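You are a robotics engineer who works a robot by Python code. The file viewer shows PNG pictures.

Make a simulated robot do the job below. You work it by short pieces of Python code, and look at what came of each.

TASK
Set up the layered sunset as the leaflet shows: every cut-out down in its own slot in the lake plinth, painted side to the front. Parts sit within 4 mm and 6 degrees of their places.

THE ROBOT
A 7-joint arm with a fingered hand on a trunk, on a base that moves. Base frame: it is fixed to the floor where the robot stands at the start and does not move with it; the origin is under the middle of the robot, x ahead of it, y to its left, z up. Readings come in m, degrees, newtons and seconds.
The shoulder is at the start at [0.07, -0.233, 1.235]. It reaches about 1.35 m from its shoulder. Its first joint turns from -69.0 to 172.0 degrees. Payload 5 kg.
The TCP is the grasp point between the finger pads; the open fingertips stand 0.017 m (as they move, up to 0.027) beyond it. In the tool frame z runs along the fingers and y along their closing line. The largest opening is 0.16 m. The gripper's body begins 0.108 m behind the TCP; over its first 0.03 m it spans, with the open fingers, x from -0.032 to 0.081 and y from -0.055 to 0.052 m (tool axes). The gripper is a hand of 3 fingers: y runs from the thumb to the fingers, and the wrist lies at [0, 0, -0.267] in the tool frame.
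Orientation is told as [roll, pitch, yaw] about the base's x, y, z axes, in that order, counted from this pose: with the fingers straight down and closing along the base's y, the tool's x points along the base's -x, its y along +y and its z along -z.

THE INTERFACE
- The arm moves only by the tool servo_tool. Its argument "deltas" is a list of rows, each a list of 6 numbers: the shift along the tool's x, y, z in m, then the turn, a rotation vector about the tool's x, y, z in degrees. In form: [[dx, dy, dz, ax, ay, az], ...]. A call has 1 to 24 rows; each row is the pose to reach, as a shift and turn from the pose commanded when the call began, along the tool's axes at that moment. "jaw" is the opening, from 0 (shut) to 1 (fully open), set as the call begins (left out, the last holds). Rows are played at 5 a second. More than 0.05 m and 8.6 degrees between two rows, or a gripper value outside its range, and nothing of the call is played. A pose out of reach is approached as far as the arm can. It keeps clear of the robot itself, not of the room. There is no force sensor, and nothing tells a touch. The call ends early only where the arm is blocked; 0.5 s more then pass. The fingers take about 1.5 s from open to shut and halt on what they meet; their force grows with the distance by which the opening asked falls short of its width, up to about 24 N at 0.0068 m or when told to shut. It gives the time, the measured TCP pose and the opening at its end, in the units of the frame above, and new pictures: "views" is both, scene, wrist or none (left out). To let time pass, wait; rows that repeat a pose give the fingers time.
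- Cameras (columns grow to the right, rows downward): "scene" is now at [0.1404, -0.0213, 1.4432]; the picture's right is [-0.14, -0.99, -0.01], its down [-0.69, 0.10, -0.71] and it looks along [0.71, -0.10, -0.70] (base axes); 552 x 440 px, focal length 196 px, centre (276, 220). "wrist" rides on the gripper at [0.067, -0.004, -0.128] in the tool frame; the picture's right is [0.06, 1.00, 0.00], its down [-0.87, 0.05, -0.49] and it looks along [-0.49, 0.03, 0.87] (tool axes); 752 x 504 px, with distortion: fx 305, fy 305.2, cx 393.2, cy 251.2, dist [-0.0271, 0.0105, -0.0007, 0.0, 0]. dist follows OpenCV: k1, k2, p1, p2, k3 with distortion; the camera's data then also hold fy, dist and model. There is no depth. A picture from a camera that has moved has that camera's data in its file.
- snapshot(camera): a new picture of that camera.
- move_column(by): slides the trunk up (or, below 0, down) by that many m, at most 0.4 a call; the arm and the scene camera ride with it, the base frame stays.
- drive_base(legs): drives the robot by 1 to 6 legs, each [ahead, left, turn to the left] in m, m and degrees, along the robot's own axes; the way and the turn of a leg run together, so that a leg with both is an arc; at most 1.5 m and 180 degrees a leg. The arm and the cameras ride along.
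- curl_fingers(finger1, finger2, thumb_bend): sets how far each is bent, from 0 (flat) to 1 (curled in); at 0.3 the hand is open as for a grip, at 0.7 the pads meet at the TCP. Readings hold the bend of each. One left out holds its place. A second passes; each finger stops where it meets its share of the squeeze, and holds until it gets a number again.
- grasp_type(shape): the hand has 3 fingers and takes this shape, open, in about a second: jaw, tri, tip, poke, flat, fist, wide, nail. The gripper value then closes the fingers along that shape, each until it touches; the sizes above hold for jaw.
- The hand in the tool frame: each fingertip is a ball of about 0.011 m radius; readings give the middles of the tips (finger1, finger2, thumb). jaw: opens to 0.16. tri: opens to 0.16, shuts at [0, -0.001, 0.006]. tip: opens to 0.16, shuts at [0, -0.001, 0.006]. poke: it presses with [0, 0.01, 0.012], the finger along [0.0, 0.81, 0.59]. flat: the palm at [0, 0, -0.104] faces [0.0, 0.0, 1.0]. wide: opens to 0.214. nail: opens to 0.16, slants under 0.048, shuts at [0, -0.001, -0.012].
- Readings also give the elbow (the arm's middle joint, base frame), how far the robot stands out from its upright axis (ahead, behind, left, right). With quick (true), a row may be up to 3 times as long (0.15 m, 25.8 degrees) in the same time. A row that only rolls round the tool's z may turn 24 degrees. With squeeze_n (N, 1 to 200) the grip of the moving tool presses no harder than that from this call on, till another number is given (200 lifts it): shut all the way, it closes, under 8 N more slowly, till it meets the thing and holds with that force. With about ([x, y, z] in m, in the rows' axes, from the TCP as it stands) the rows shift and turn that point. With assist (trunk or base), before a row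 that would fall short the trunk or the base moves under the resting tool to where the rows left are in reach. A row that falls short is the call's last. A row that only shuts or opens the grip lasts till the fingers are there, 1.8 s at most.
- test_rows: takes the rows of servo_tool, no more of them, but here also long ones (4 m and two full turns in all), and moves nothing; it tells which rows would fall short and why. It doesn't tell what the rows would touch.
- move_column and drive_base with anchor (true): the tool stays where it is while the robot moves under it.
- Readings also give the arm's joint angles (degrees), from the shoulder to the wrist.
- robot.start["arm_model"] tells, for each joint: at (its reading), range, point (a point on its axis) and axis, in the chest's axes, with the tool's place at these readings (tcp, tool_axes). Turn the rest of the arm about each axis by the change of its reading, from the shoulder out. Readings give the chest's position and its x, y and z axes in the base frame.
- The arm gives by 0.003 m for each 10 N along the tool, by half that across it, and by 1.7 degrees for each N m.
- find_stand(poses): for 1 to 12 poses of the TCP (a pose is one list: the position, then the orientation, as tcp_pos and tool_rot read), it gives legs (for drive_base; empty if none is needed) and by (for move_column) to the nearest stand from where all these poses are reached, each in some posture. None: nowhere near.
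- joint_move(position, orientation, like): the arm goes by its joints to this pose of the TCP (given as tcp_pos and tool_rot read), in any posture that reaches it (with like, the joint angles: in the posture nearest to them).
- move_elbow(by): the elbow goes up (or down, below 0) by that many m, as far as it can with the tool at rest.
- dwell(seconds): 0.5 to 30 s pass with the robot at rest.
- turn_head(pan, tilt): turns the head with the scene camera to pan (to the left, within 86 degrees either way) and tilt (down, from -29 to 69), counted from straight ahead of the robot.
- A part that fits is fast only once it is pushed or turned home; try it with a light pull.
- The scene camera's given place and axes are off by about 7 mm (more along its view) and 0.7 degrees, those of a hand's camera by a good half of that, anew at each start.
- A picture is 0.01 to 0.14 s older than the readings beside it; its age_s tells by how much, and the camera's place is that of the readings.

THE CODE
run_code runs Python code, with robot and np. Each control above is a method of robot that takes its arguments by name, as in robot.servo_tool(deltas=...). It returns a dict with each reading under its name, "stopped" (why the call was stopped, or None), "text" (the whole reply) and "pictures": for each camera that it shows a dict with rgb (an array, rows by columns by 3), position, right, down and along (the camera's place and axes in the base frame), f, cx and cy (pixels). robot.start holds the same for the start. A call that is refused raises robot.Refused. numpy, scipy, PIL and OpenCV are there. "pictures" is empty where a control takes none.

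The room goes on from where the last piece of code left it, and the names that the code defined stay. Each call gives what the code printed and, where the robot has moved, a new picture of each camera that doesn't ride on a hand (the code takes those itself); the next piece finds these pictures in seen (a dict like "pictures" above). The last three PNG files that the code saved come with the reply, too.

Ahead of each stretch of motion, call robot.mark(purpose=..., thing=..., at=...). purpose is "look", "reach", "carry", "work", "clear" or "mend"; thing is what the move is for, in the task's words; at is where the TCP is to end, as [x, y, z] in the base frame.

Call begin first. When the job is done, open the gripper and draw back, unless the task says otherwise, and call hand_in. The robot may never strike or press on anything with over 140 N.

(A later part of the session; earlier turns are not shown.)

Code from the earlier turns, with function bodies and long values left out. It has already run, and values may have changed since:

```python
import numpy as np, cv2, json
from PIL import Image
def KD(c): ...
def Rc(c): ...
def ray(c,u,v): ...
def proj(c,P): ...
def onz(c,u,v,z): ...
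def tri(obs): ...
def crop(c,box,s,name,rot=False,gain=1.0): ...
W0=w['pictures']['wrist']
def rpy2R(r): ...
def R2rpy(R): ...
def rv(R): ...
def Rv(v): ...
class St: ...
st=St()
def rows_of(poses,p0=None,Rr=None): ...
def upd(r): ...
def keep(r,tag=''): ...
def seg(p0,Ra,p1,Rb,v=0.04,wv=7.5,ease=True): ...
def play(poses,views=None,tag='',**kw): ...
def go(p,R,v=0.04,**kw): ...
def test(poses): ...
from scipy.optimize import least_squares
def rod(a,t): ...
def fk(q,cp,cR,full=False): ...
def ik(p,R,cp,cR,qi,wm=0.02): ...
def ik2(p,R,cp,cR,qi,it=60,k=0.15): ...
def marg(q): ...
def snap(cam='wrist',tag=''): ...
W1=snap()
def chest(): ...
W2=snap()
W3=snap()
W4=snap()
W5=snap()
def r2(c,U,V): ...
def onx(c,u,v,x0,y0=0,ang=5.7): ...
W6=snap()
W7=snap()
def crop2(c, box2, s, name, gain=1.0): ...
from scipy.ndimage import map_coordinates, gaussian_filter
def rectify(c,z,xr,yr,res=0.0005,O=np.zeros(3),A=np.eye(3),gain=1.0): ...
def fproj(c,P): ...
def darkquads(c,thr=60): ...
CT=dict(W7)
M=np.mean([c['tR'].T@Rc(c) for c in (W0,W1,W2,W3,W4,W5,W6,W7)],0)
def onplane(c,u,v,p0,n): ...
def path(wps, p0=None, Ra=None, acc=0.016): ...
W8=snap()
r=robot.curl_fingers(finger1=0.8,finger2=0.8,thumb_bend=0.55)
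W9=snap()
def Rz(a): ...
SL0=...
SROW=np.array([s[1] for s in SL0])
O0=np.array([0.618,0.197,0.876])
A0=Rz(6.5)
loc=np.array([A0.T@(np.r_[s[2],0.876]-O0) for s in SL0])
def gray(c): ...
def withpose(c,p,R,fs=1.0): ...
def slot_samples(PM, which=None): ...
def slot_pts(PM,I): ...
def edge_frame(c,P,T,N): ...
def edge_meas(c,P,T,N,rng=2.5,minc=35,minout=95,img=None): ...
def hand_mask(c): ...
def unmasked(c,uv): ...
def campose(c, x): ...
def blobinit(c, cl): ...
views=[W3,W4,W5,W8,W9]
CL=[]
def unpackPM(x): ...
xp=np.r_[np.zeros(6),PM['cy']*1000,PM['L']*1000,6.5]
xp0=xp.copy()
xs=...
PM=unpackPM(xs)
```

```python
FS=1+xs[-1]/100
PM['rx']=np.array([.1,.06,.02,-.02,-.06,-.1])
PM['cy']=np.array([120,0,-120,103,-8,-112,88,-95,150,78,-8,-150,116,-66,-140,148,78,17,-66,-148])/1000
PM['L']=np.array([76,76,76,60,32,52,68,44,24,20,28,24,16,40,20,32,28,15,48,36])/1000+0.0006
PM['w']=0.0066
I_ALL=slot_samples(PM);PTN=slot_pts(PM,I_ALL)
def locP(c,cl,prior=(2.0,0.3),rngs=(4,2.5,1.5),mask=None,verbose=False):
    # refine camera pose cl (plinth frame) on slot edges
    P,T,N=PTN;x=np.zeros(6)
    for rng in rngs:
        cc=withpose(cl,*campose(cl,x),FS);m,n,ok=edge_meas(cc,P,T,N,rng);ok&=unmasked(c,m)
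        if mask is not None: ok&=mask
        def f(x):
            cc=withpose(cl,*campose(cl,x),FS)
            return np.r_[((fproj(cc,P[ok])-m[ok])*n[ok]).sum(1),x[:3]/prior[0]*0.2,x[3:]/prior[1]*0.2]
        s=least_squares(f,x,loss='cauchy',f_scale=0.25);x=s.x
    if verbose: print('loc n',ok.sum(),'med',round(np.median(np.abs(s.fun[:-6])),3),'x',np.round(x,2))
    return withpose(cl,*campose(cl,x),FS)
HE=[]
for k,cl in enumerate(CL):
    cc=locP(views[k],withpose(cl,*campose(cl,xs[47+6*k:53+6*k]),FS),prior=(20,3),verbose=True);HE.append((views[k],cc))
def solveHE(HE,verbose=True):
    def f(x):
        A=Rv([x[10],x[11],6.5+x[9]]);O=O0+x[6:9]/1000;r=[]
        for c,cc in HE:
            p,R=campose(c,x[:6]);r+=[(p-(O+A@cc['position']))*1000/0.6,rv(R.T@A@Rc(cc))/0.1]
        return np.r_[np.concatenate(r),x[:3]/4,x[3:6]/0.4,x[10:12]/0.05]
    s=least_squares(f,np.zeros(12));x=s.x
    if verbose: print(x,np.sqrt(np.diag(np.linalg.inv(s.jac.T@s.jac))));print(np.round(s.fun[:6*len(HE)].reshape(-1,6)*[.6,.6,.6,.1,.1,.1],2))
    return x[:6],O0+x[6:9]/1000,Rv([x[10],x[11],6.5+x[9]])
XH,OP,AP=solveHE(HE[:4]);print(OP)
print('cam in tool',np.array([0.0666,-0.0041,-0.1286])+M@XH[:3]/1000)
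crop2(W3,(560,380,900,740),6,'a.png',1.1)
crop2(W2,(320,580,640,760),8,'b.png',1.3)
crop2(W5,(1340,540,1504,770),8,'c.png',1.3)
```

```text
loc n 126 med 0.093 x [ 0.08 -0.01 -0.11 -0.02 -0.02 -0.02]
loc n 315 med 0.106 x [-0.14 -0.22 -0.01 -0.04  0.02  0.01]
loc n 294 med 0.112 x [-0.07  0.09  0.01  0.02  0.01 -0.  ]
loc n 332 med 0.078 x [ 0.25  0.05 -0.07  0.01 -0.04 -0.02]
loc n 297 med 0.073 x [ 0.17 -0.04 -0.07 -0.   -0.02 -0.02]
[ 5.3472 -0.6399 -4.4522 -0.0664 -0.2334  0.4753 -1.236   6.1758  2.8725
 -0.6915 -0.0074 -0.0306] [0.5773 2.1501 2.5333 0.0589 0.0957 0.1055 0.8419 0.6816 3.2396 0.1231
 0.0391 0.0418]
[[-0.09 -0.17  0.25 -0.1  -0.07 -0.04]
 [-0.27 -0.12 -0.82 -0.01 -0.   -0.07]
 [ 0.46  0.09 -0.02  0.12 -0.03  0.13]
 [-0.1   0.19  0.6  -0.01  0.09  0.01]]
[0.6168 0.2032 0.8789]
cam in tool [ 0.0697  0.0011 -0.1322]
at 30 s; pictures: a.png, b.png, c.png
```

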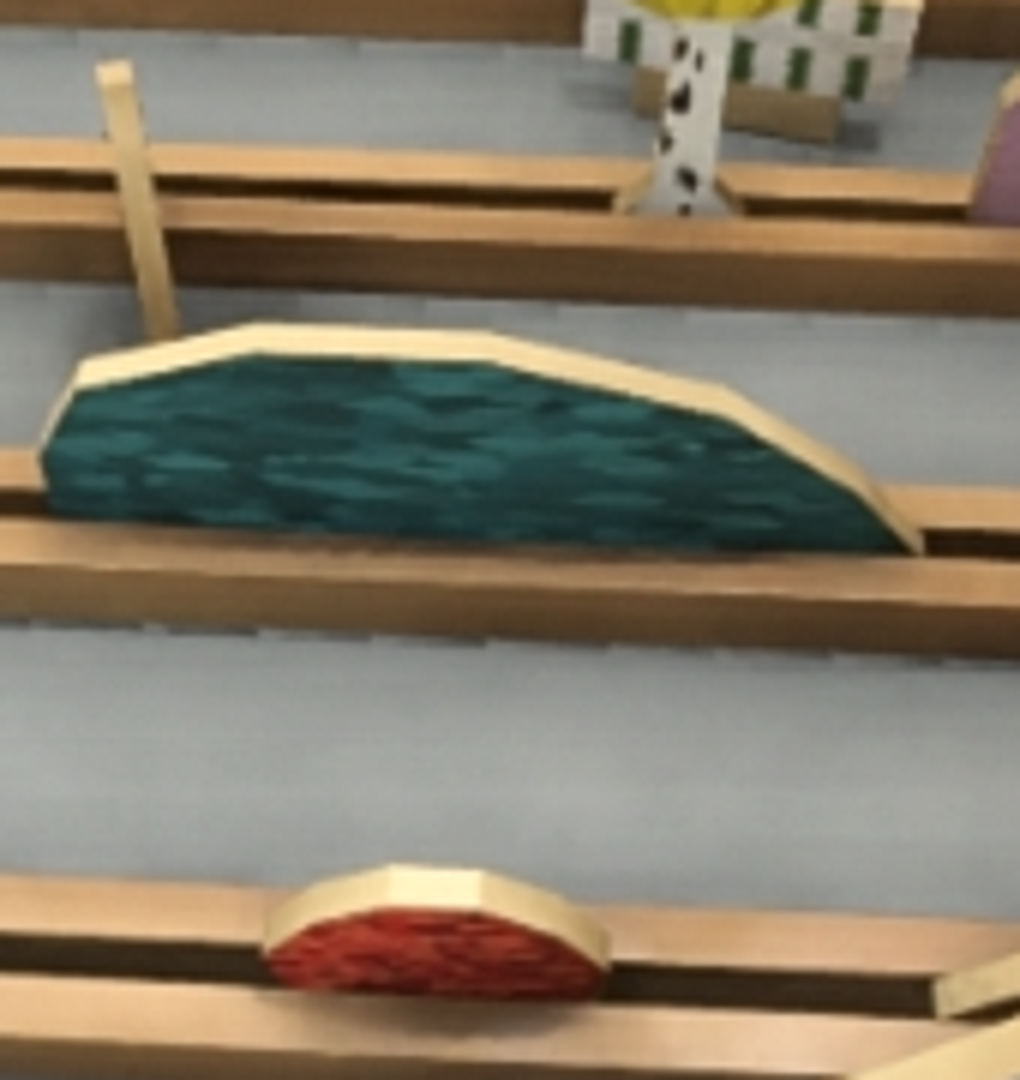

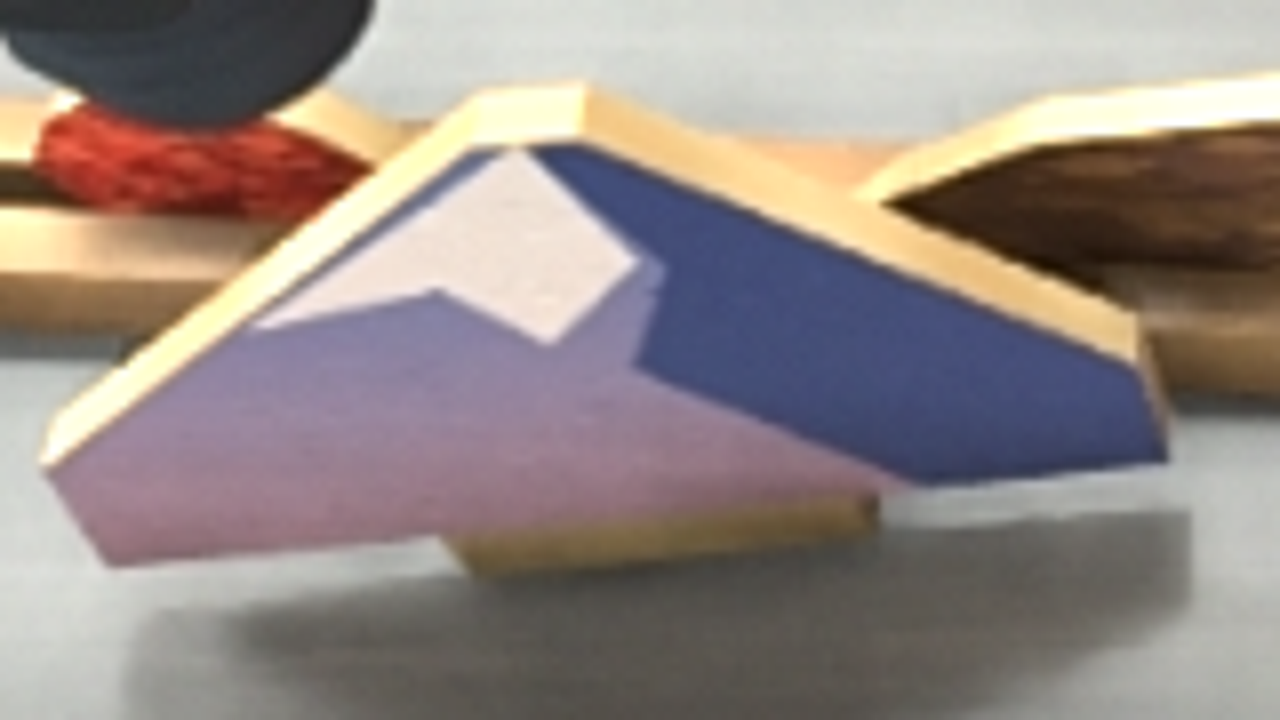

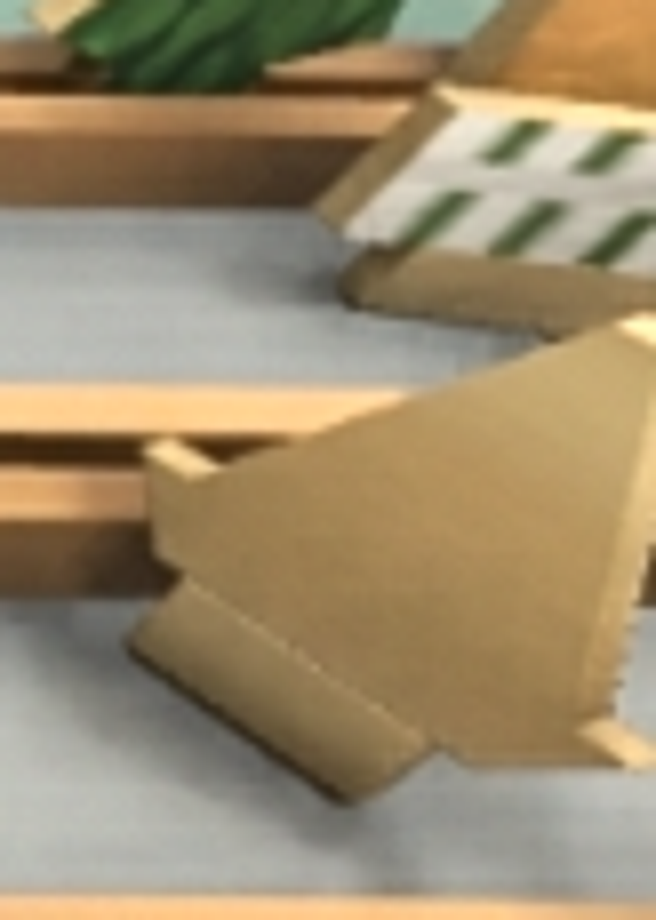

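```python
def cal(c):
    p,R=campose(c,XH);return withpose(c,AP.T@(p-OP),AP.T@R,FS)
C={}
for k,c in dict(W0=W0,W1=W1,W2=W2,W3=W3,W4=W4,W5=W5,W6=W6,W7=W7,W8=W8,W9=W9).items():
    C[k]=cal(c)
    if k in('W3','W4','W5','W8','W9'): C[k]=locP(c,C[k],prior=(0.7,0.12),verbose=True)
def T2(*a):
    P,e=tri([r2(C[a[i]],a[i+1],a[i+2]) for i in range(0,len(a),3)]);return np.round(P*1000,1),np.round(np.abs(e).max(),1)
print('r4 FL top',T2('W3',345,713,'W4',1130,832,'W2',81,634))
print('r4 BL top',T2('W3',366,661,'W4',1105,767,'W2',108,597))
print('r4 FL bot',T2('W3',355,728,'W4',1112,846,'W2',107,653))
print('r3 FL top',T2('W3',413,561,'W4',1052,644,'W5',1337,816,'W2',177,514))
print('r2 FL top',T2('W3',458,450,'W4',997,516,'W5',1214,669))
print('r1 FL top',T2('W3',497,366,'W4',960,424))
print('r5 FR top',T2('W1',731,750,'W0',1503-2*541,1007-2*139))
print('r2 FR top',T2('W1',711,392,'W2',972,450,'W3',1283,483))
print('mat FR',T2('W1',749,806,'W2',1119,951))
print('shelf R top',T2('W4',986,219,'W6',1360,858), 'bot',T2('W4',980,246,'W6',1344,880))
print('leaf BR',T2('W4',906,193,'W6',1253,822))
print('skyL topR',T2('W2',761,107,'W0',1503-2*688,1007-2*466),'topL',T2('W2',577,181,'W3',866,177))
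print('skyM topR',T2('W2',1009,112,'W1',675,75,'W3',1407,98),'topL',T2('W2',807,105,'W1',509,70))
print('skyR',T2('W1',672,461,'W2',993,503,'W3',1419,557),T2('W1',522,513,'W2',785,553,'W3',1131,610),T2('W1',481,708,'W2',785,778,'W3',1282,906),T2('W1',657,764,'W2',1124,869))
```

```text
loc n 126 med 0.098 x [-0.06  0.08  0.36 -0.07 -0.05 -0.03]
loc n 315 med 0.105 x [ 0.04  0.75 -0.38 -0.02  0.   -0.07]
loc n 294 med 0.112 x [-0.02 -0.28 -0.4   0.12 -0.03  0.13]
loc n 332 med 0.079 x [-0.01 -0.46  0.42 -0.    0.08  0.  ]
loc n 297 med 0.071 x [ 0.16 -0.35  0.38  0.01  0.07 -0.01]
r4 FL top (array([ -55.1, -260.7,   -3.1]), np.float64(1.1))
r4 BL top (array([ -31. , -260.8,   -1.6]), np.float64(0.4))
r4 FL bot (array([ -56.4, -260.7,  -20.1]), np.float64(2.6))
r3 FL top (array([  29.3, -261.7,   -2.9]), np.float64(0.9))
r2 FL top (array([ 112.8, -260.4,   -1.3]), np.float64(0.9))
r1 FL top (array([ 195.1, -262.4,    1.2]), np.float64(0.3))
r5 FR top (array([-136.4, -782.8,  -10.5]), np.float64(1.3))
r2 FR top (array([ 120.4, -782. ,   -5.7]), np.float64(0.6))
mat FR (array([-165.5, -791.6,  -26. ]), np.float64(1.5))
shelf R top (array([ 178.1, -228.1,  139. ]), np.float64(1.3)) bot (array([ 179.2, -229.4,  124.7]), np.float64(2.1))
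leaf BR (array([ 187.6, -188.7,  146.8]), np.float64(1.4))
skyL topR (array([ 212.7, -620.8,  176.8]), np.float64(1.7)) topL (array([ 217.6, -504.1,  128.7]), np.float64(0.3))
skyM topR (array([ 217.1, -766.2,  174.7]), np.float64(0.9)) topL (array([ 273.5, -653.6,  156. ]), np.float64(2.0))
skyR (array([  24.1, -754.4,   48.3]), np.float64(0.8)) (array([  20.6, -647.9,   -3. ]), np.float64(1.4)) (array([-112.3, -644. ,   13.7]), np.float64(1.5)) (array([-151.8, -747.4,   73.2]), np.float64(2.0))
at 30 s; pictures: none, as the robot has not moved
```

```python
RX=np.array([208.,84,0,-3,-268,-776,7.5]) # x of rail 1 at y=-520, pitch, yaw, z, groove left, groove right, groove width
def rail_samples():
    I=[]
    for i in range(5):
        for t in np.linspace(0.008,0.992,90): I+=[(i,0,t),(i,1,t)]
        for t in (-.3,0,.3):
            for _ in range(2): I+=[(i,2,t),(i,3,t)]
    return np.array(I)
IR=rail_samples()
def rail_pts(R_):
    i=IR[:,0];s=IR[:,1].astype(int);t=IR[:,2]
    x=-i*R_[1]+np.where(s==0,1,np.where(s==1,-1,t))*R_[6]/2
    y=np.where(s==2,R_[4],np.where(s==3,R_[5],R_[4]+t*(R_[5]-R_[4])))+520
    A=Rz(R_[2]);P=(np.stack([x+168,y,0*x],1)@A.T+[R_[0]-168,-520,R_[3]])/1000
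    N=np.array([[1,0,0],[-1,0,0],[0,1,0],[0,-1,0.]])[s]@A.T;T=np.array([[0,1,0],[0,1,0],[1,0,0],[1,0,0.]])[s]@A.T
    return P,T,N
def draw(c,polys,name,box2=None,s=2,gain=1.2,pts=None):
    im=cv2.resize(np.clip(c['rgb']*gain,0,255).astype(np.uint8),None,fx=s,fy=s,interpolation=cv2.INTER_CUBIC)
    for k,P in enumerate(polys):
        col=(255,0,0)
        if isinstance(P,tuple): P,col=P
        P=np.array(P);Q=np.concatenate([np.linspace(P[i],P[i+1],8) for i in range(len(P)-1)])
        cv2.polylines(im,[np.round(((fproj(c,Q)+.5)*s-.5)*16).astype(np.int32)],False,col,1,cv2.LINE_AA,4)
    if pts is not None:
        for u in pts: cv2.circle(im,tuple(np.round((u+.5)*s-.5).astype(int).tolist()),1,(0,255,255),-1)
    im=Image.fromarray(im).rotate(180)
    if box2: im=im.crop([int(b*s/2) for b in box2])
    im.save(name)
def woodmask(c,m,n):
    q=m+n*2.5;a=np.stack([map_coordinates(c['rgb'][...,k].astype(float),[q[:,1],q[:,0]],order=1,mode='nearest') for k in range(3)],1)
    return (a[:,0]>a[:,1]*1.12)&(a[:,1]>a[:,2]*1.15)&(a[:,0]<a[:,1]*1.5)
keys=['W0','W1','W2','W3','W4','W5']
RX[2]=0.6
xr=np.r_[RX,np.zeros(36)]
sig={'W0':(1.5,.2),'W1':(.8,.12),'W2':(.7,.1),'W3':(.3,.05),'W4':(.15,.03),'W5':(.15,.03)}
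for rng in (4,3,2,1.5,1.5):
    P,T,N=rail_pts(xr);ms=[]
    for k,key in enumerate(keys):
        cc=withpose(C[key],*campose(C[key],xr[7+6*k:13+6*k]),FS)
        m,n,ok=edge_meas(cc,P,T,N,rng,minc=45);ok&=unmasked(C[key],m)&woodmask(cc,m,n);ms.append((m,n,ok))
    def f(x):
        P=rail_pts(x)[0];r=[]
        for k,key in enumerate(keys):
            xx=x[7+6*k:13+6*k];cc=withpose(C[key],*campose(C[key],xx),FS);m,n,ok=ms[k]
            r+=[((fproj(cc,P[ok])-m[ok])*n[ok]).sum(1),xx[:3]/sig[key][0]*.35,xx[3:]/sig[key][1]*.35]
        return np.concatenate(r)
    s=least_squares(f,xr,loss='soft_l1',f_scale=0.3);xr=s.x
    print([int(m[2].sum()) for m in ms],np.median(np.abs(s.fun)),xr[:7])
print(xr[7:].reshape(-1,6))
RX=xr[:7].copy()
for k,key in enumerate(keys): C[key]=withpose(C[key],*campose(C[key],xr[7+6*k:13+6*k]),FS)
def rail_polys():
    A=Rz(RX[2]);out=[]
    for i in range(5):
        q=np.array([[1,RX[4]],[1,RX[5]],[-1,RX[5]],[-1,RX[4]],[1,RX[4]]]);
        out.append((np.stack([168-i*RX[1]+q[:,0]*RX[6]/2,q[:,1]+520,0*q[:,0]],1)@A.T+[RX[0]-168,-520,RX[3]])/1000)
    return out
draw(C['W2'],rail_polys(),'a.png',pts=ms[2][0][ms[2][2]])
```

```text
[117, 298, 280, 402, 110, 78] 0.108220666219142 [ 211.3725   84.6362    0.3119   -0.5069 -268.2851 -772.3898    6.7851]
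[127, 302, 334, 433, 185, 128] 0.09790529338284781 [ 212.6306   84.9483    0.3122   -1.1484 -267.724  -771.6518    6.7873]
[132, 303, 322, 416, 185, 129] 0.09496463268673853 [ 212.612    84.9449    0.3141   -1.1202 -267.6888 -771.5174    6.7879]
[127, 296, 316, 415, 184, 128] 0.09222776400086224 [ 212.5772   84.9381    0.3111   -1.098  -267.6874 -771.527     6.788 ]
[128, 296, 316, 415, 184, 128] 0.09203981443451396 [ 212.5733   84.9367    0.3115   -1.0967 -267.6884 -771.5318    6.787 ]
[[-0.1294 -1.3105 -1.1985  0.0904  0.0954  0.0226]
 [ 0.7048  0.7073 -0.748  -0.0264  0.0973  0.0034]
 [ 0.0936 -0.3037 -0.8863  0.0472  0.0908 -0.005 ]
 [-0.0238  0.0085 -0.1042  0.0035 -0.0188  0.0101]
 [-0.0471  0.003   0.0503  0.024   0.0089 -0.0123]
 [ 0.0338 -0.0163  0.0214  0.0018  0.0136  0.011 ]]
at 30 s; pictures: a.png
```

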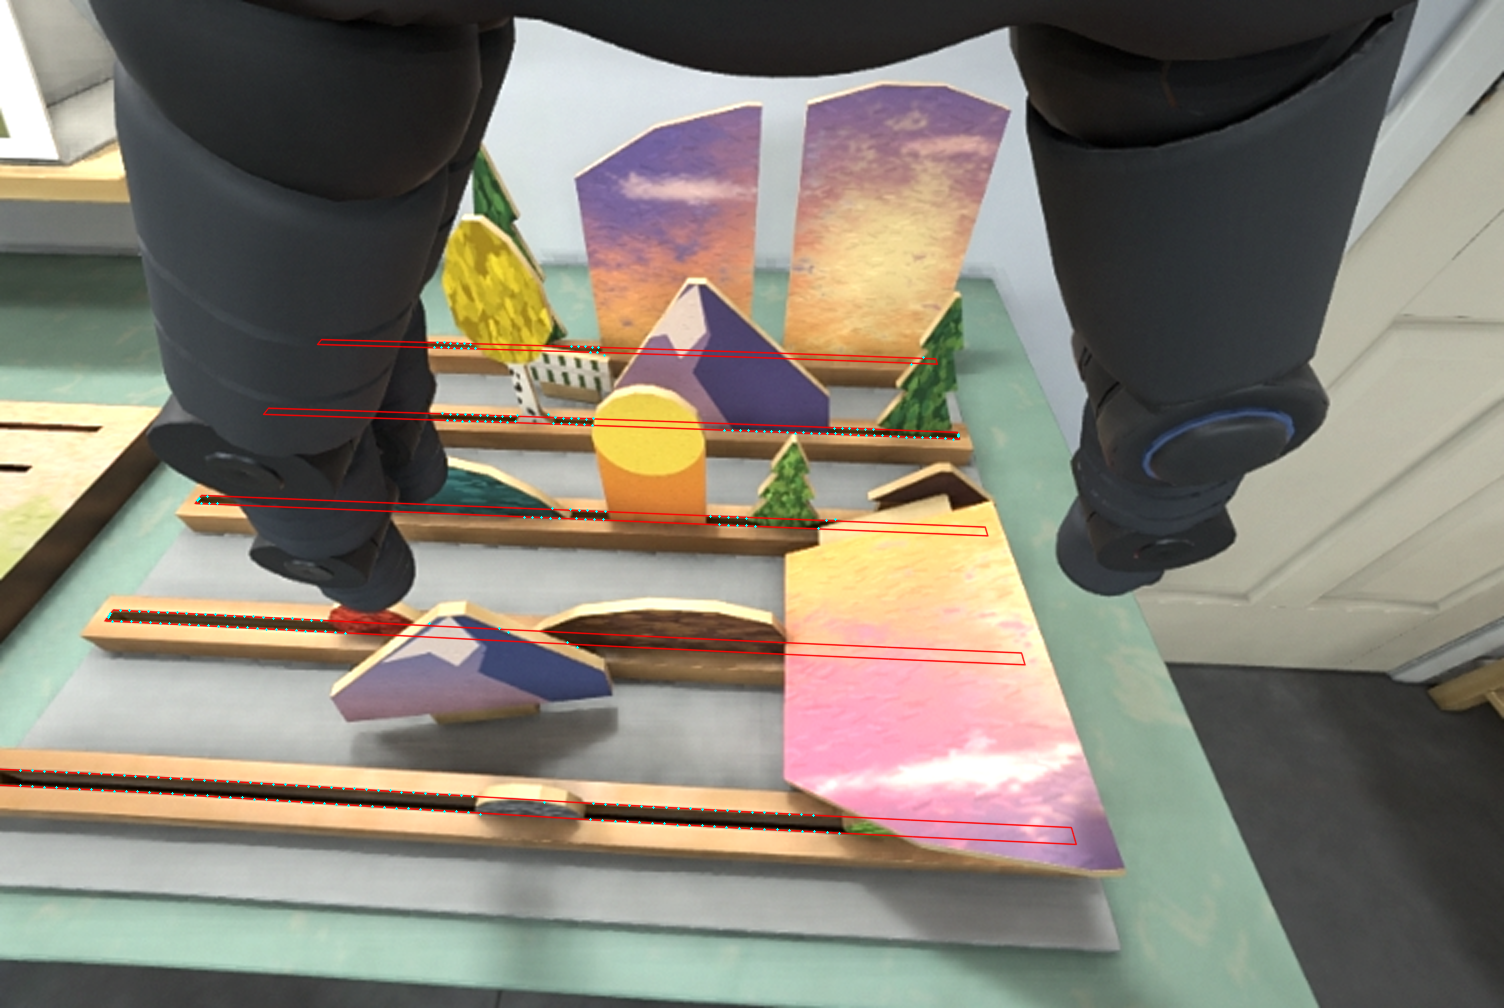

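```python
AR=Rz(RX[2])
def railO(i,y=-520.):  # i=1..5; point on groove centre line at plinth-frame y (mm) -> metres
    return (AR@np.array([168-(i-1)*RX[1],y+520,0])+[RX[0]-168,-520,RX[3]])/1000
# piece frame: x to the back (normal), y left, z up; origin at shoulder level, tab centre, mid thickness
def face(c,O,A,yr,zr,res=0.25,xoff=-3,gain=1.2,grid=10):
    ys=np.arange(yr[1],yr[0],-res);zs=np.arange(zr[1],zr[0],-res)
    Z,Y=np.meshgrid(zs,ys,indexing='ij')
    P=np.stack([np.full_like(Y,xoff),Y,Z],-1).reshape(-1,3)/1000@A.T+O
    uv=fproj(c,P).reshape(Y.shape+(2,)).astype(np.float32)
    im=np.clip(cv2.remap(c['rgb'],uv[...,0],uv[...,1],cv2.INTER_CUBIC).astype(float)*gain,0,255).astype(np.uint8)
    if grid:
        for y in range(int(np.ceil(yr[0]/grid))*grid,int(yr[1])+1,grid):
            for z in range(int(np.ceil(zr[0]/grid))*grid,int(zr[1])+1,grid):
                u,v=int(round((yr[1]-y)/res)),int(round((zr[1]-z)/res));cv2.circle(im,(u,v),1,(0,255,255),-1)
                if y%(2*grid)==0 and z==int(np.ceil(zr[0]/grid))*grid: cv2.putText(im,str(y),(u-14,im.shape[0]-4),0,0.42,(255,255,255),1)
                if z%(2*grid)==0 and y==int(yr[1]//grid)*grid: cv2.putText(im,str(z),(2,v+4),0,0.42,(255,255,255),1)
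    return im
def sv(ims,name,ax=1): Image.fromarray(np.concatenate(ims,ax)).save(name)
sv([face(C['W2'],railO(1,0),AR,(-780,-400),(-10,200))],'a.png')
sv([face(C['W3'],railO(1,0),AR,(-600,-400),(-10,200)),face(C['W1'],railO(1,0),AR,(-780,-600),(-10,200))],'b.png')
```

```text
at 30 s; pictures: a.png, b.png
```

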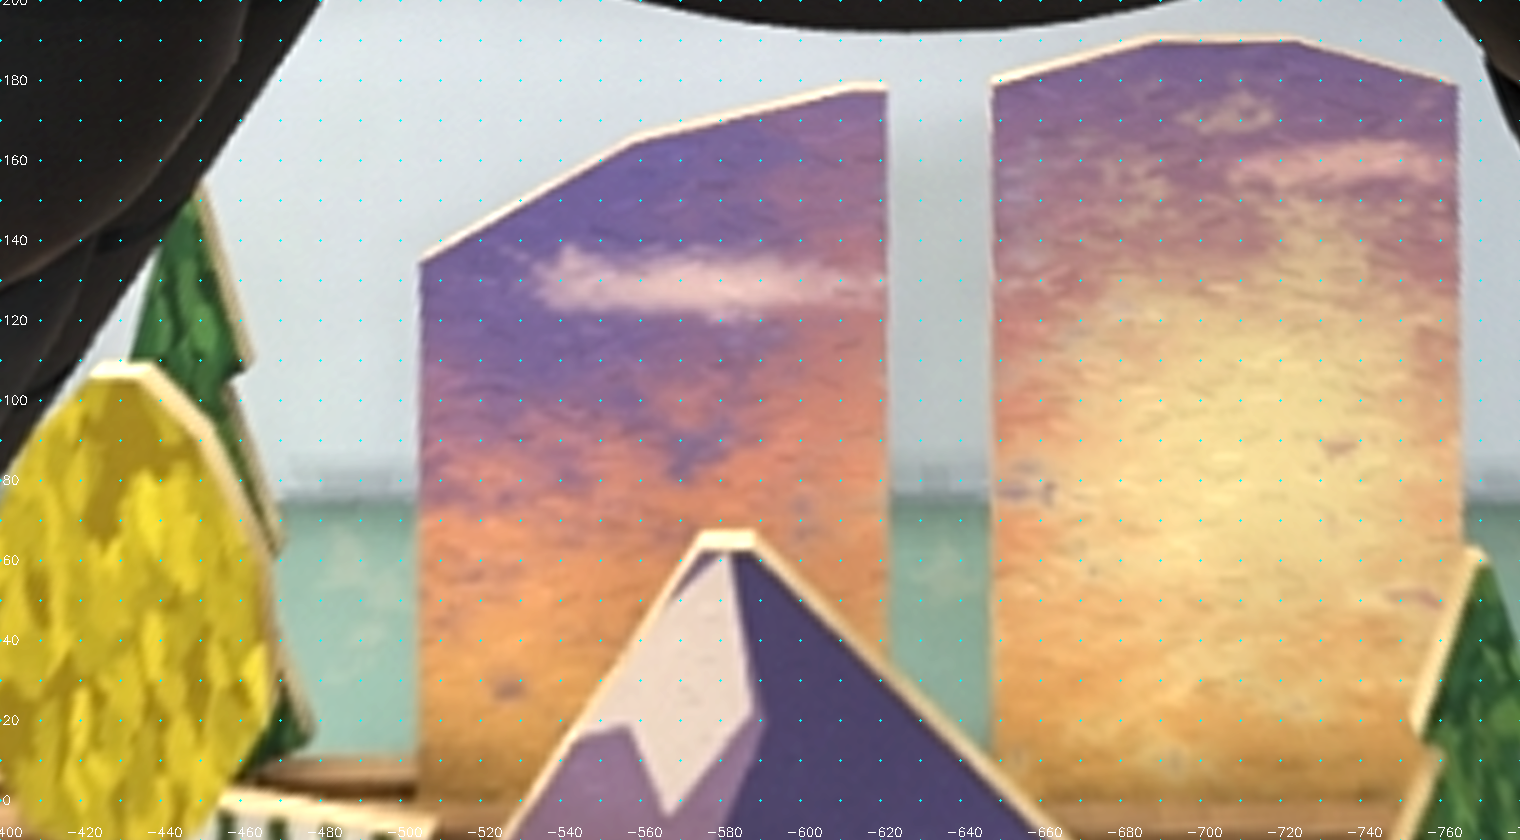

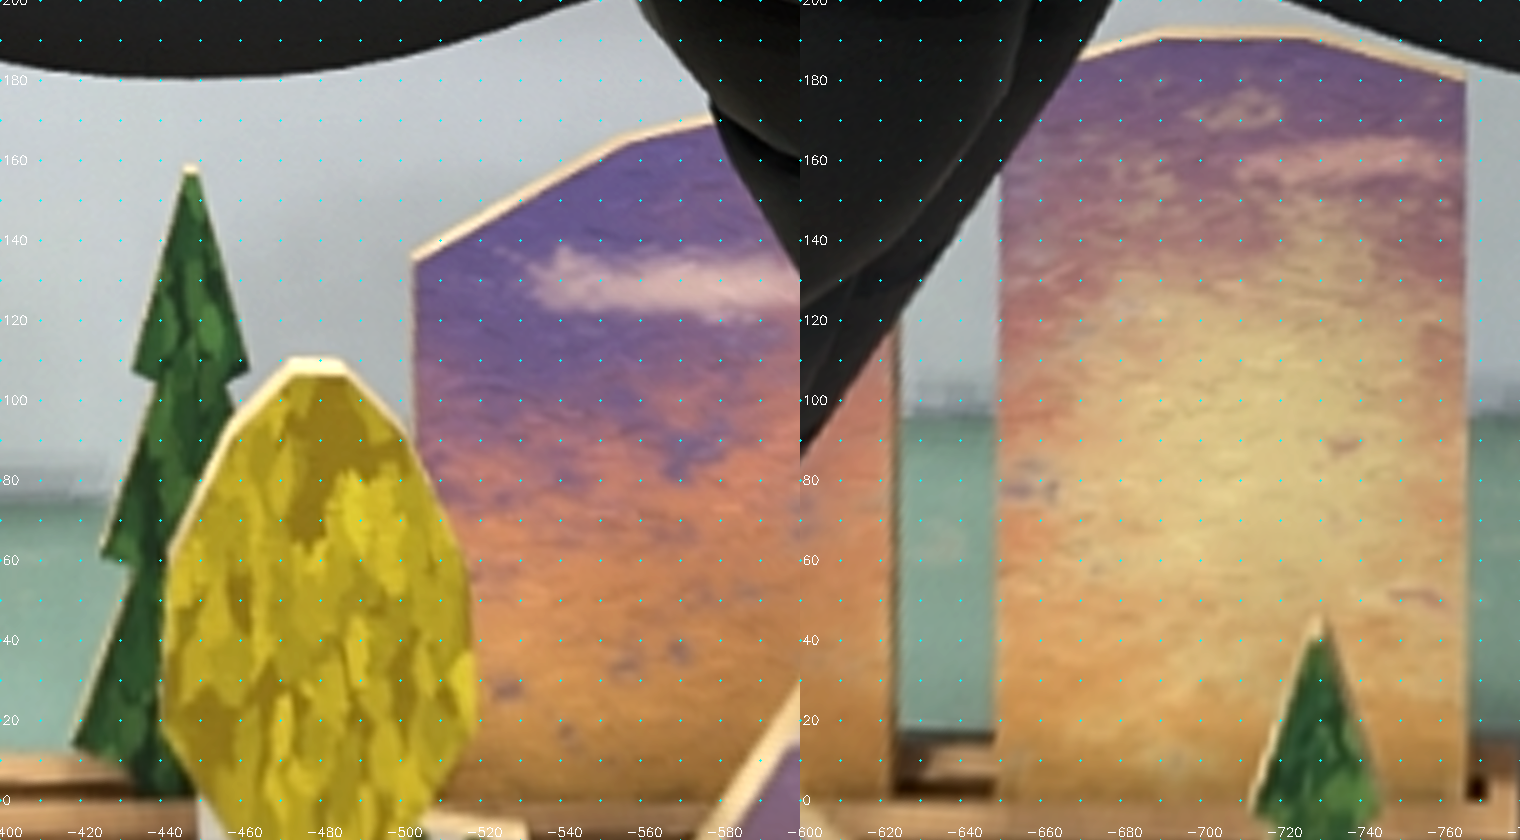

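```python
TH=22.0
def Rtg(th): 
    s,c=np.sin(np.radians(th)),np.cos(np.radians(th));return np.array([[1,0,0],[0,c,s],[0,-s,c]])
GPT=np.array([0,-0.0207,-0.0037])
GB=np.array([[0,-1,0],[-1,0,0],[0,0,-1.]])  # grip axes in the piece frame
def toolpose(O,A,gy,gz,dx=0,dz=0,th=None,g=None,rot=0):
    # O,A piece pose in plinth frame; grip at piece (gy,gz) mm; returns TCP pose in the base frame
    th=TH if th is None else th;g=GPT if g is None else g
    R=AP@A@Rv([rot,0,0])@GB@Rtg(th).T;pg=OP+AP@(O+A@np.array([dx,gy,gz+dz])/1000)
    return pg-R@g,R
def W(p): return OP+AP@np.array(p)/1000
def Pl(p): return AP.T@(np.array(p)-OP)*1000
def tabpoly(L,h=16,ch=1.5): return [(-L/2,0),(-L/2,-h+ch),(-L/2+ch,-h),(L/2-ch,-h),(L/2,-h+ch),(L/2,0)]
PC={}
PC['skyL']=dict(poly=[(58.7,0),(58.7,134),(4.7,164),(-48.8,177),(-58.7,177),(-58.7,0)],L=76,O=railO(1,-563.2),A=AR)
PC['skyM']=dict(poly=[(58.7,0),(58.7,178.5),(18.5,189.5),(-18.5,189.5),(-58.7,178.5),(-58.7,0)],L=76,O=railO(1,-706.5),A=AR)
def outline(pc,O=None,A=None,back=False):
    O=pc['O'] if O is None else O;A=pc['A'] if A is None else A
    q=np.array(list(pc['poly'])+tabpoly(pc['L'],pc.get('h',TABH))+[pc['poly'][0]],float)
    return np.c_[np.full(len(q),3 if back else -3),q]/1000@A.T+O
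TABH=16
pc=PC['skyL']
pre=toolpose(pc['O'],pc['A'],0,138,dz=55)
mid_=(W([60,-330,225]),pre[1])
pp=path([(mid_[0],mid_[1],0.12,0.042),(pre[0],pre[1],0,0.042)])
print(pre[0],R2rpy(pre[1]),len(pp),test(pp))
robot.mark(purpose='reach',thing='left sky panel',at=[float(x) for x in toolpose(pc['O'],pc['A'],0,138)[0]])
r=robot.curl_fingers(finger1=0.75,finger2=0.75,thumb_bend=0.575);upd(r);print(r['bend'],r['fingertips'])
play(pp)
c=snap();c1=cal(c)
draw(c1,rail_polys()+[(outline(PC[k]),(0,255,0)) for k in PC],'a.png')
print(st.last['elbow'],st.last['joint angles'])
```

```text
[ 0.8676 -0.3366  1.0598] [-22.0301   0.0091  96.12  ] 14 every row is in reach
fingertips at the last pose, as now bent (base frame): [[0.873, -0.351, 1.071], [0.87, -0.321, 1.071], [0.908, -0.332, 1.071]]
[0.75, 0.75, 0.57] [[0.0154, -0.0006, -0.0007], [-0.0145, -0.0017, -0.0008], [-0.0013, -0.0375, 0.0045]]
t 34.7 p [ 0.8659 -0.3382  1.0596] err mm [-1.7 -1.6 -0.2] deg [ 0.19  0.15 -0.22] w 0.0261
[0.3697, -0.525, 1.5577] [101.5, 60.5, -121.4, 93.7, -48.6, -5.8, -63.7]
at 35 s; pictures: scene, a.png
```

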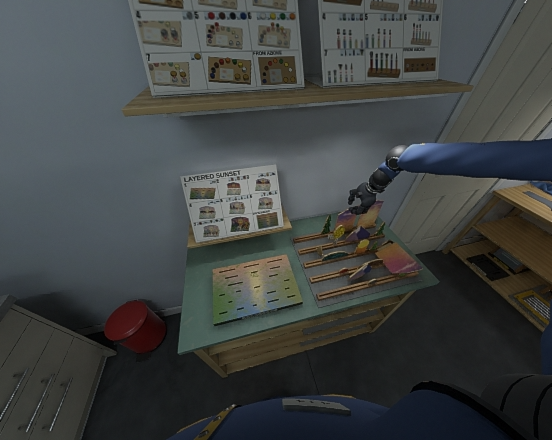

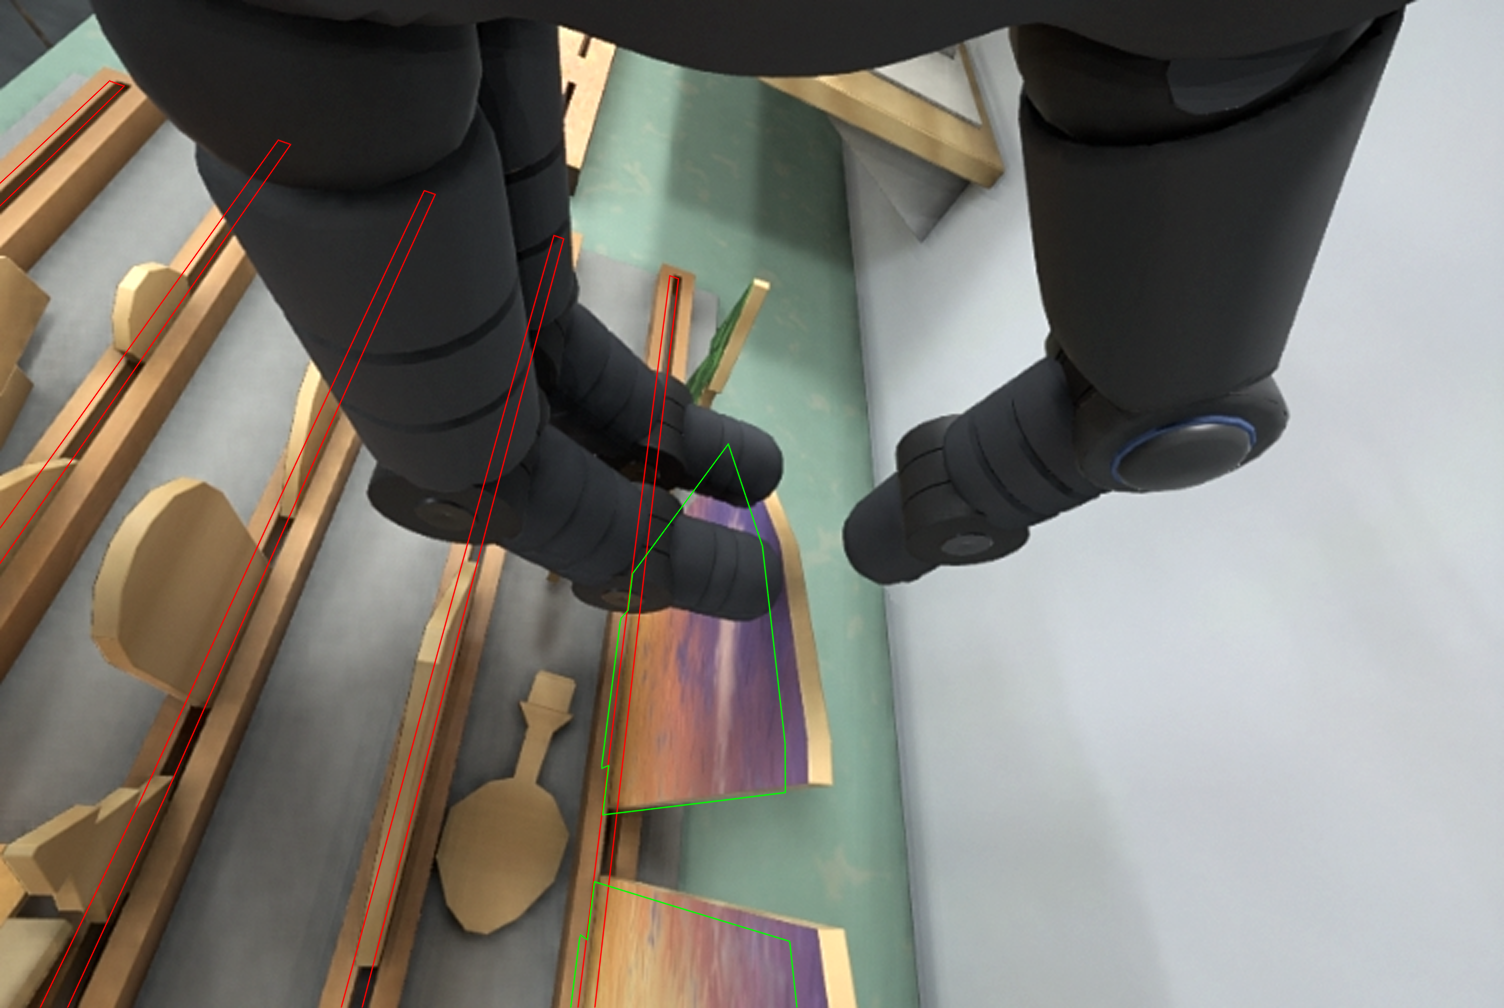

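```python
RPT=rail_pts(RX)
def loc(c,cl=None,prior=(0.8,0.13),rngs=(4,2.5,1.5),verbose=True,occ=None):
    cl=cal(c) if cl is None else cl
    x=np.zeros(6);P=np.r_[PTN[0],RPT[0]];T=np.r_[PTN[1],RPT[1]];N=np.r_[PTN[2],RPT[2]];nP=len(PTN[0])
    vis=np.ones(len(P),bool) if occ is None else ~occluded(cl,P,occ,pad=2)
    for rng in rngs:
        cc=withpose(cl,*campose(cl,x),FS);m,n,ok=edge_meas(cc,P,T,N,rng,minc=40,minout=80);ok&=unmasked(c,m)&vis
        ok[nP:]&=woodmask(cc,m[nP:],n[nP:])
        def f(x):
            cc=withpose(cl,*campose(cl,x),FS)
            return np.r_[((fproj(cc,P[ok])-m[ok])*n[ok]).sum(1),x[:3]/prior[0]*0.4,x[3:]/prior[1]*0.4]
        def loss(z):
            r=np.array([np.log1p(z),1/(1+z),-1/(1+z)**2]);r[0,-6:]=z[-6:];r[1,-6:]=1;r[2,-6:]=0;return r
        s=least_squares(f,x,loss=loss,f_scale=0.35);x=s.x
    out=withpose(cl,*campose(cl,x),FS);out['mpts']=m[ok];out['nP']=int(ok[:nP].sum())
    if verbose: print('loc n',ok[:nP].sum(),ok[nP:].sum(),'med',round(np.median(np.abs(s.fun[:-6])),3) if ok.sum() else None,'x',np.round(x,2))
    return out
def fullpoly(pc,poly=None): return np.array(list(map(tuple,pc['poly'] if poly is None else poly))+tabpoly(pc['L'],pc.get('h',TABH)),float)
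from matplotlib.path import Path as MPath
def occluded(c,P,pcs,pad=1.0):
    out=np.zeros(len(P),bool)
    for pc in pcs:
        o=pc['A'].T@(c['position']-pc['O'])*1000;q=(P-pc['O'])@pc['A']*1000;pa=MPath(fullpoly(pc))
        for xo in (-3-pad,0,3+pad):
            t=(xo-o[0])/(q[:,0]-o[0]+1e-9);h=o+(q-o)*t[:,None]
            out|=(t>0)&(t<1.01)&(pa.contains_points(h[:,1:],radius=2*pad)|pa.contains_points(h[:,1:],radius=-2*pad))
    return out
def psamples(pc,step=3.0,tab=True):
    q=fullpoly(pc);n=len(q);nb=len(pc['poly']);I=[]
    for i in range(n):
        l=np.linalg.norm(q[(i+1)%n]-q[i])
        if l<3.5: continue
        if not tab and i>=nb-1: continue
        k=max(2,int(l/step));e=min(0.3,1.5/l)
        for t in np.linspace(e,1-e,k):
            for sd in (-1,1): I.append((i,t,sd))
    return np.array(I)
def ppts(pc,I,O,A,poly=None):
    q=fullpoly(pc,poly);i=I[:,0].astype(int);t=I[:,1:2];a=q[i];b=q[(i+1)%len(q)]
    p=a+(b-a)*t;d=(b-a)/np.linalg.norm(b-a,axis=1)[:,None]
    ch=np.clip(-p[:,1]-(pc.get('h',TABH)-1.5),0,1.5)
    P=np.c_[I[:,2]*(3-ch*0.7),p]/1000@A.T+O;T=np.c_[0*t,d]@A.T;N=np.c_[0*t,d[:,1],-d[:,0]]@A.T
    return P,T,N
def cedge(c,P,T,N,rng,minc=14):
    uv,n=edge_frame(c,P,T,N);s=np.arange(-rng-1.5,rng+1.51,0.25);t=np.stack([-n[:,1],n[:,0]],1)
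    if 'f32' not in c: c['f32']=c['rgb'].astype(np.float32)
    pr=0
    for o in (-1,0,1):
        q=(uv[:,None,:]+s[None,:,None]*n[:,None,:]+o*t[:,None,:]).astype(np.float32)
        pr=pr+cv2.remap(c['f32'],q[...,0],q[...,1],cv2.INTER_LINEAR,borderMode=cv2.BORDER_REPLICATE)/3
    d=np.diff(pr,axis=1);sm=(s[1:]+s[:-1])/2
    ds=np.linalg.norm(cv2.blur(d,(5,1)),axis=2);sc=ds*np.exp(-0.5*(sm/(rng*0.9))**2);sc[:,np.abs(sm)>rng]=-1
    k=sc.argmax(1);off=np.zeros(len(P));ok=np.zeros(len(P),bool)
    for j in range(len(P)):
        a,b=max(k[j]-4,0),k[j]+5;u=d[j,a:b].sum(0);nu=np.linalg.norm(u)
        if nu<minc: continue
        wv=np.maximum(d[j,a:b]@u/nu,0);off[j]=(wv*sm[a:b]).sum()/wv.sum();ok[j]=abs(off[j])<rng
    ok&=(uv[:,0]>4)&(uv[:,0]<747)&(uv[:,1]>3)&(uv[:,1]<500)&(((P-c['position'])@c['along'])>0.02)
    return uv+off[:,None]*n,n,ok
def pvis(c,pc,I,O,A,P,T,N,zmin=None):
    v=c['position']-P;v/=np.linalg.norm(v,axis=1)[:,None]
    side=(N*v).sum(1)>0;facev=(v@A[:,0])*I[:,2]>0
    P2=P-np.outer(I[:,2],A[:,0])*0.006;uv,n=edge_frame(c,P,T,N);sep=np.abs(((fproj(c,P2)-uv)*n).sum(1))
    ok=(side|facev)&~(side&(sep<2.2)&(sep>0.5))
    # self occlusion by own outline
    o=A.T@(c['position']-O)*1000;q=(P+N*0.0004-O)@A*1000;pa=MPath(fullpoly(pc))
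    for xo in (-3,0,3):
        t=(xo-o[0])/(q[:,0]-o[0]+1e-9);h=o+(q-o)*t[:,None];ok&=~((t>0)&(t<0.999)&pa.contains_points(h[:,1:]))
    if zmin is not None: ok&=P[:,2]>zmin
    return ok
def pose_add(O,A,x): return O+A@x[:3]/1000,A@Rv(x[3:6])
def fitpiece(pc,cams,sig,rngs=(6,4,2.5,1.5,1.5),fitpoly=0,tab=False,zmin=0.001,occ=(),extra=None,O=None,A=None,verbose=True,sym=False,hm=True):
    O=pc['O'] if O is None else O;A=pc['A'] if A is None else A
    p0=np.array(pc['poly'],float);I=psamples(pc,tab=tab);x=np.zeros(6+(p0.size if fitpoly else 0));sig=np.array(sig,float)
    def pol(x):
        if not fitpoly: return p0
        d=x[6:].reshape(-1,2).copy();d[0,1]=d[-1,1]=0
        if sym: d=(d+d[::-1]*[-1,1])/2
        return p0+d
    for rng in rngs:
        Ox,Ax=pose_add(O,A,x);P,T,N=ppts(pc,I,Ox,Ax,pol(x));ms=[]
        for c in cams:
            m,n,ok=cedge(c,P,T,N,rng);ok&=pvis(c,pc,I,Ox,Ax,P,T,N,zmin)
            if hm: ok&=unmasked(c,m)
            if occ: ok&=~occluded(c,P,occ)
            ms.append((m,n,ok))
        ne=sum(m[2].sum() for m in ms)
        def f(x):
            Ox,Ax=pose_add(O,A,x);P=ppts(pc,I,Ox,Ax,pol(x))[0]
            r=[((fproj(c,P[ok])-m[ok])*n[ok]).sum(1) for c,(m,n,ok) in zip(cams,ms)]
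            r.append(x[:6]/sig*0.5)
            if fitpoly: r.append(x[6:]/fitpoly*0.5)
            if extra: r.append(np.array(extra(Ox,Ax))*0.5)
            return np.concatenate(r)
        def loss(z):
            r=np.array([np.log1p(z),1/(1+z),-1/(1+z)**2]);r[0,ne:]=z[ne:];r[1,ne:]=1;r[2,ne:]=0;return r
        s=least_squares(f,x,loss=loss,f_scale=0.25*rng if rng>2 else 0.35);x=s.x
    sd=np.sqrt(np.diag(np.linalg.inv(s.jac.T@s.jac+1e-9*np.eye(len(x)))))[:6]*0.5
    if verbose: print('fit n',[int(m[2].sum()) for m in ms],'med',round(np.median(np.abs(s.fun[:ne])),2),'inl',round(np.mean(np.abs(s.fun[:ne])<0.5),2),'x',np.round(x[:6],2),'sd',np.round(sd,2))
    Ox,Ax=pose_add(O,A,x)
    return dict(pc,O=Ox,A=Ax,poly=[tuple(np.round(q,2)) for q in pol(x)],pts=[m[0][m[2]] for m in ms])
def both(pc): return [(outline(pc),(0,255,0)),(outline(pc,back=True),(255,255,0))]
def desc(pc): return 'O',np.round(pc['O']*1000,1),'rot',np.round(rv(pc['A']),2)
c1=loc(c);C['P1']=c1
RAILSIG=[0.3,3,0.05,0.1,3,0.3]
for k in ('skyL','skyM'):
    pc=dict(PC[k]);pc['A']=AR@Rv([0,2.2,0]);pc['O']=pc['O']+[0.0003,0,0]
    pc['poly']=[(y*1.008,z*0.99) for y,z in pc['poly']]
    PC[k]=fitpiece(pc,[C['W1'],C['W2'],C['W3'],c1],RAILSIG,fitpoly=2,rngs=(4,3,2.5,1.5,1.5),sym=k=='skyM');print(desc(PC[k]),np.array(PC[k]['poly']))
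draw(c1,rail_polys()+both(PC['skyL'])+both(PC['skyM']),'a.png',(400,400,1000,1008),s=4)
draw(C['W2'],both(PC['skyL'])+both(PC['skyM']),'b.png',(540,60,1040,400),s=5)
```

```text
Traceback (most recent call last):
  File "code28", line 20, in <module>
    from matplotlib.path import Path as MPath
ModuleNotFoundError: No module named 'matplotlib'
at 35 s; pictures: none, as the robot has not moved
```

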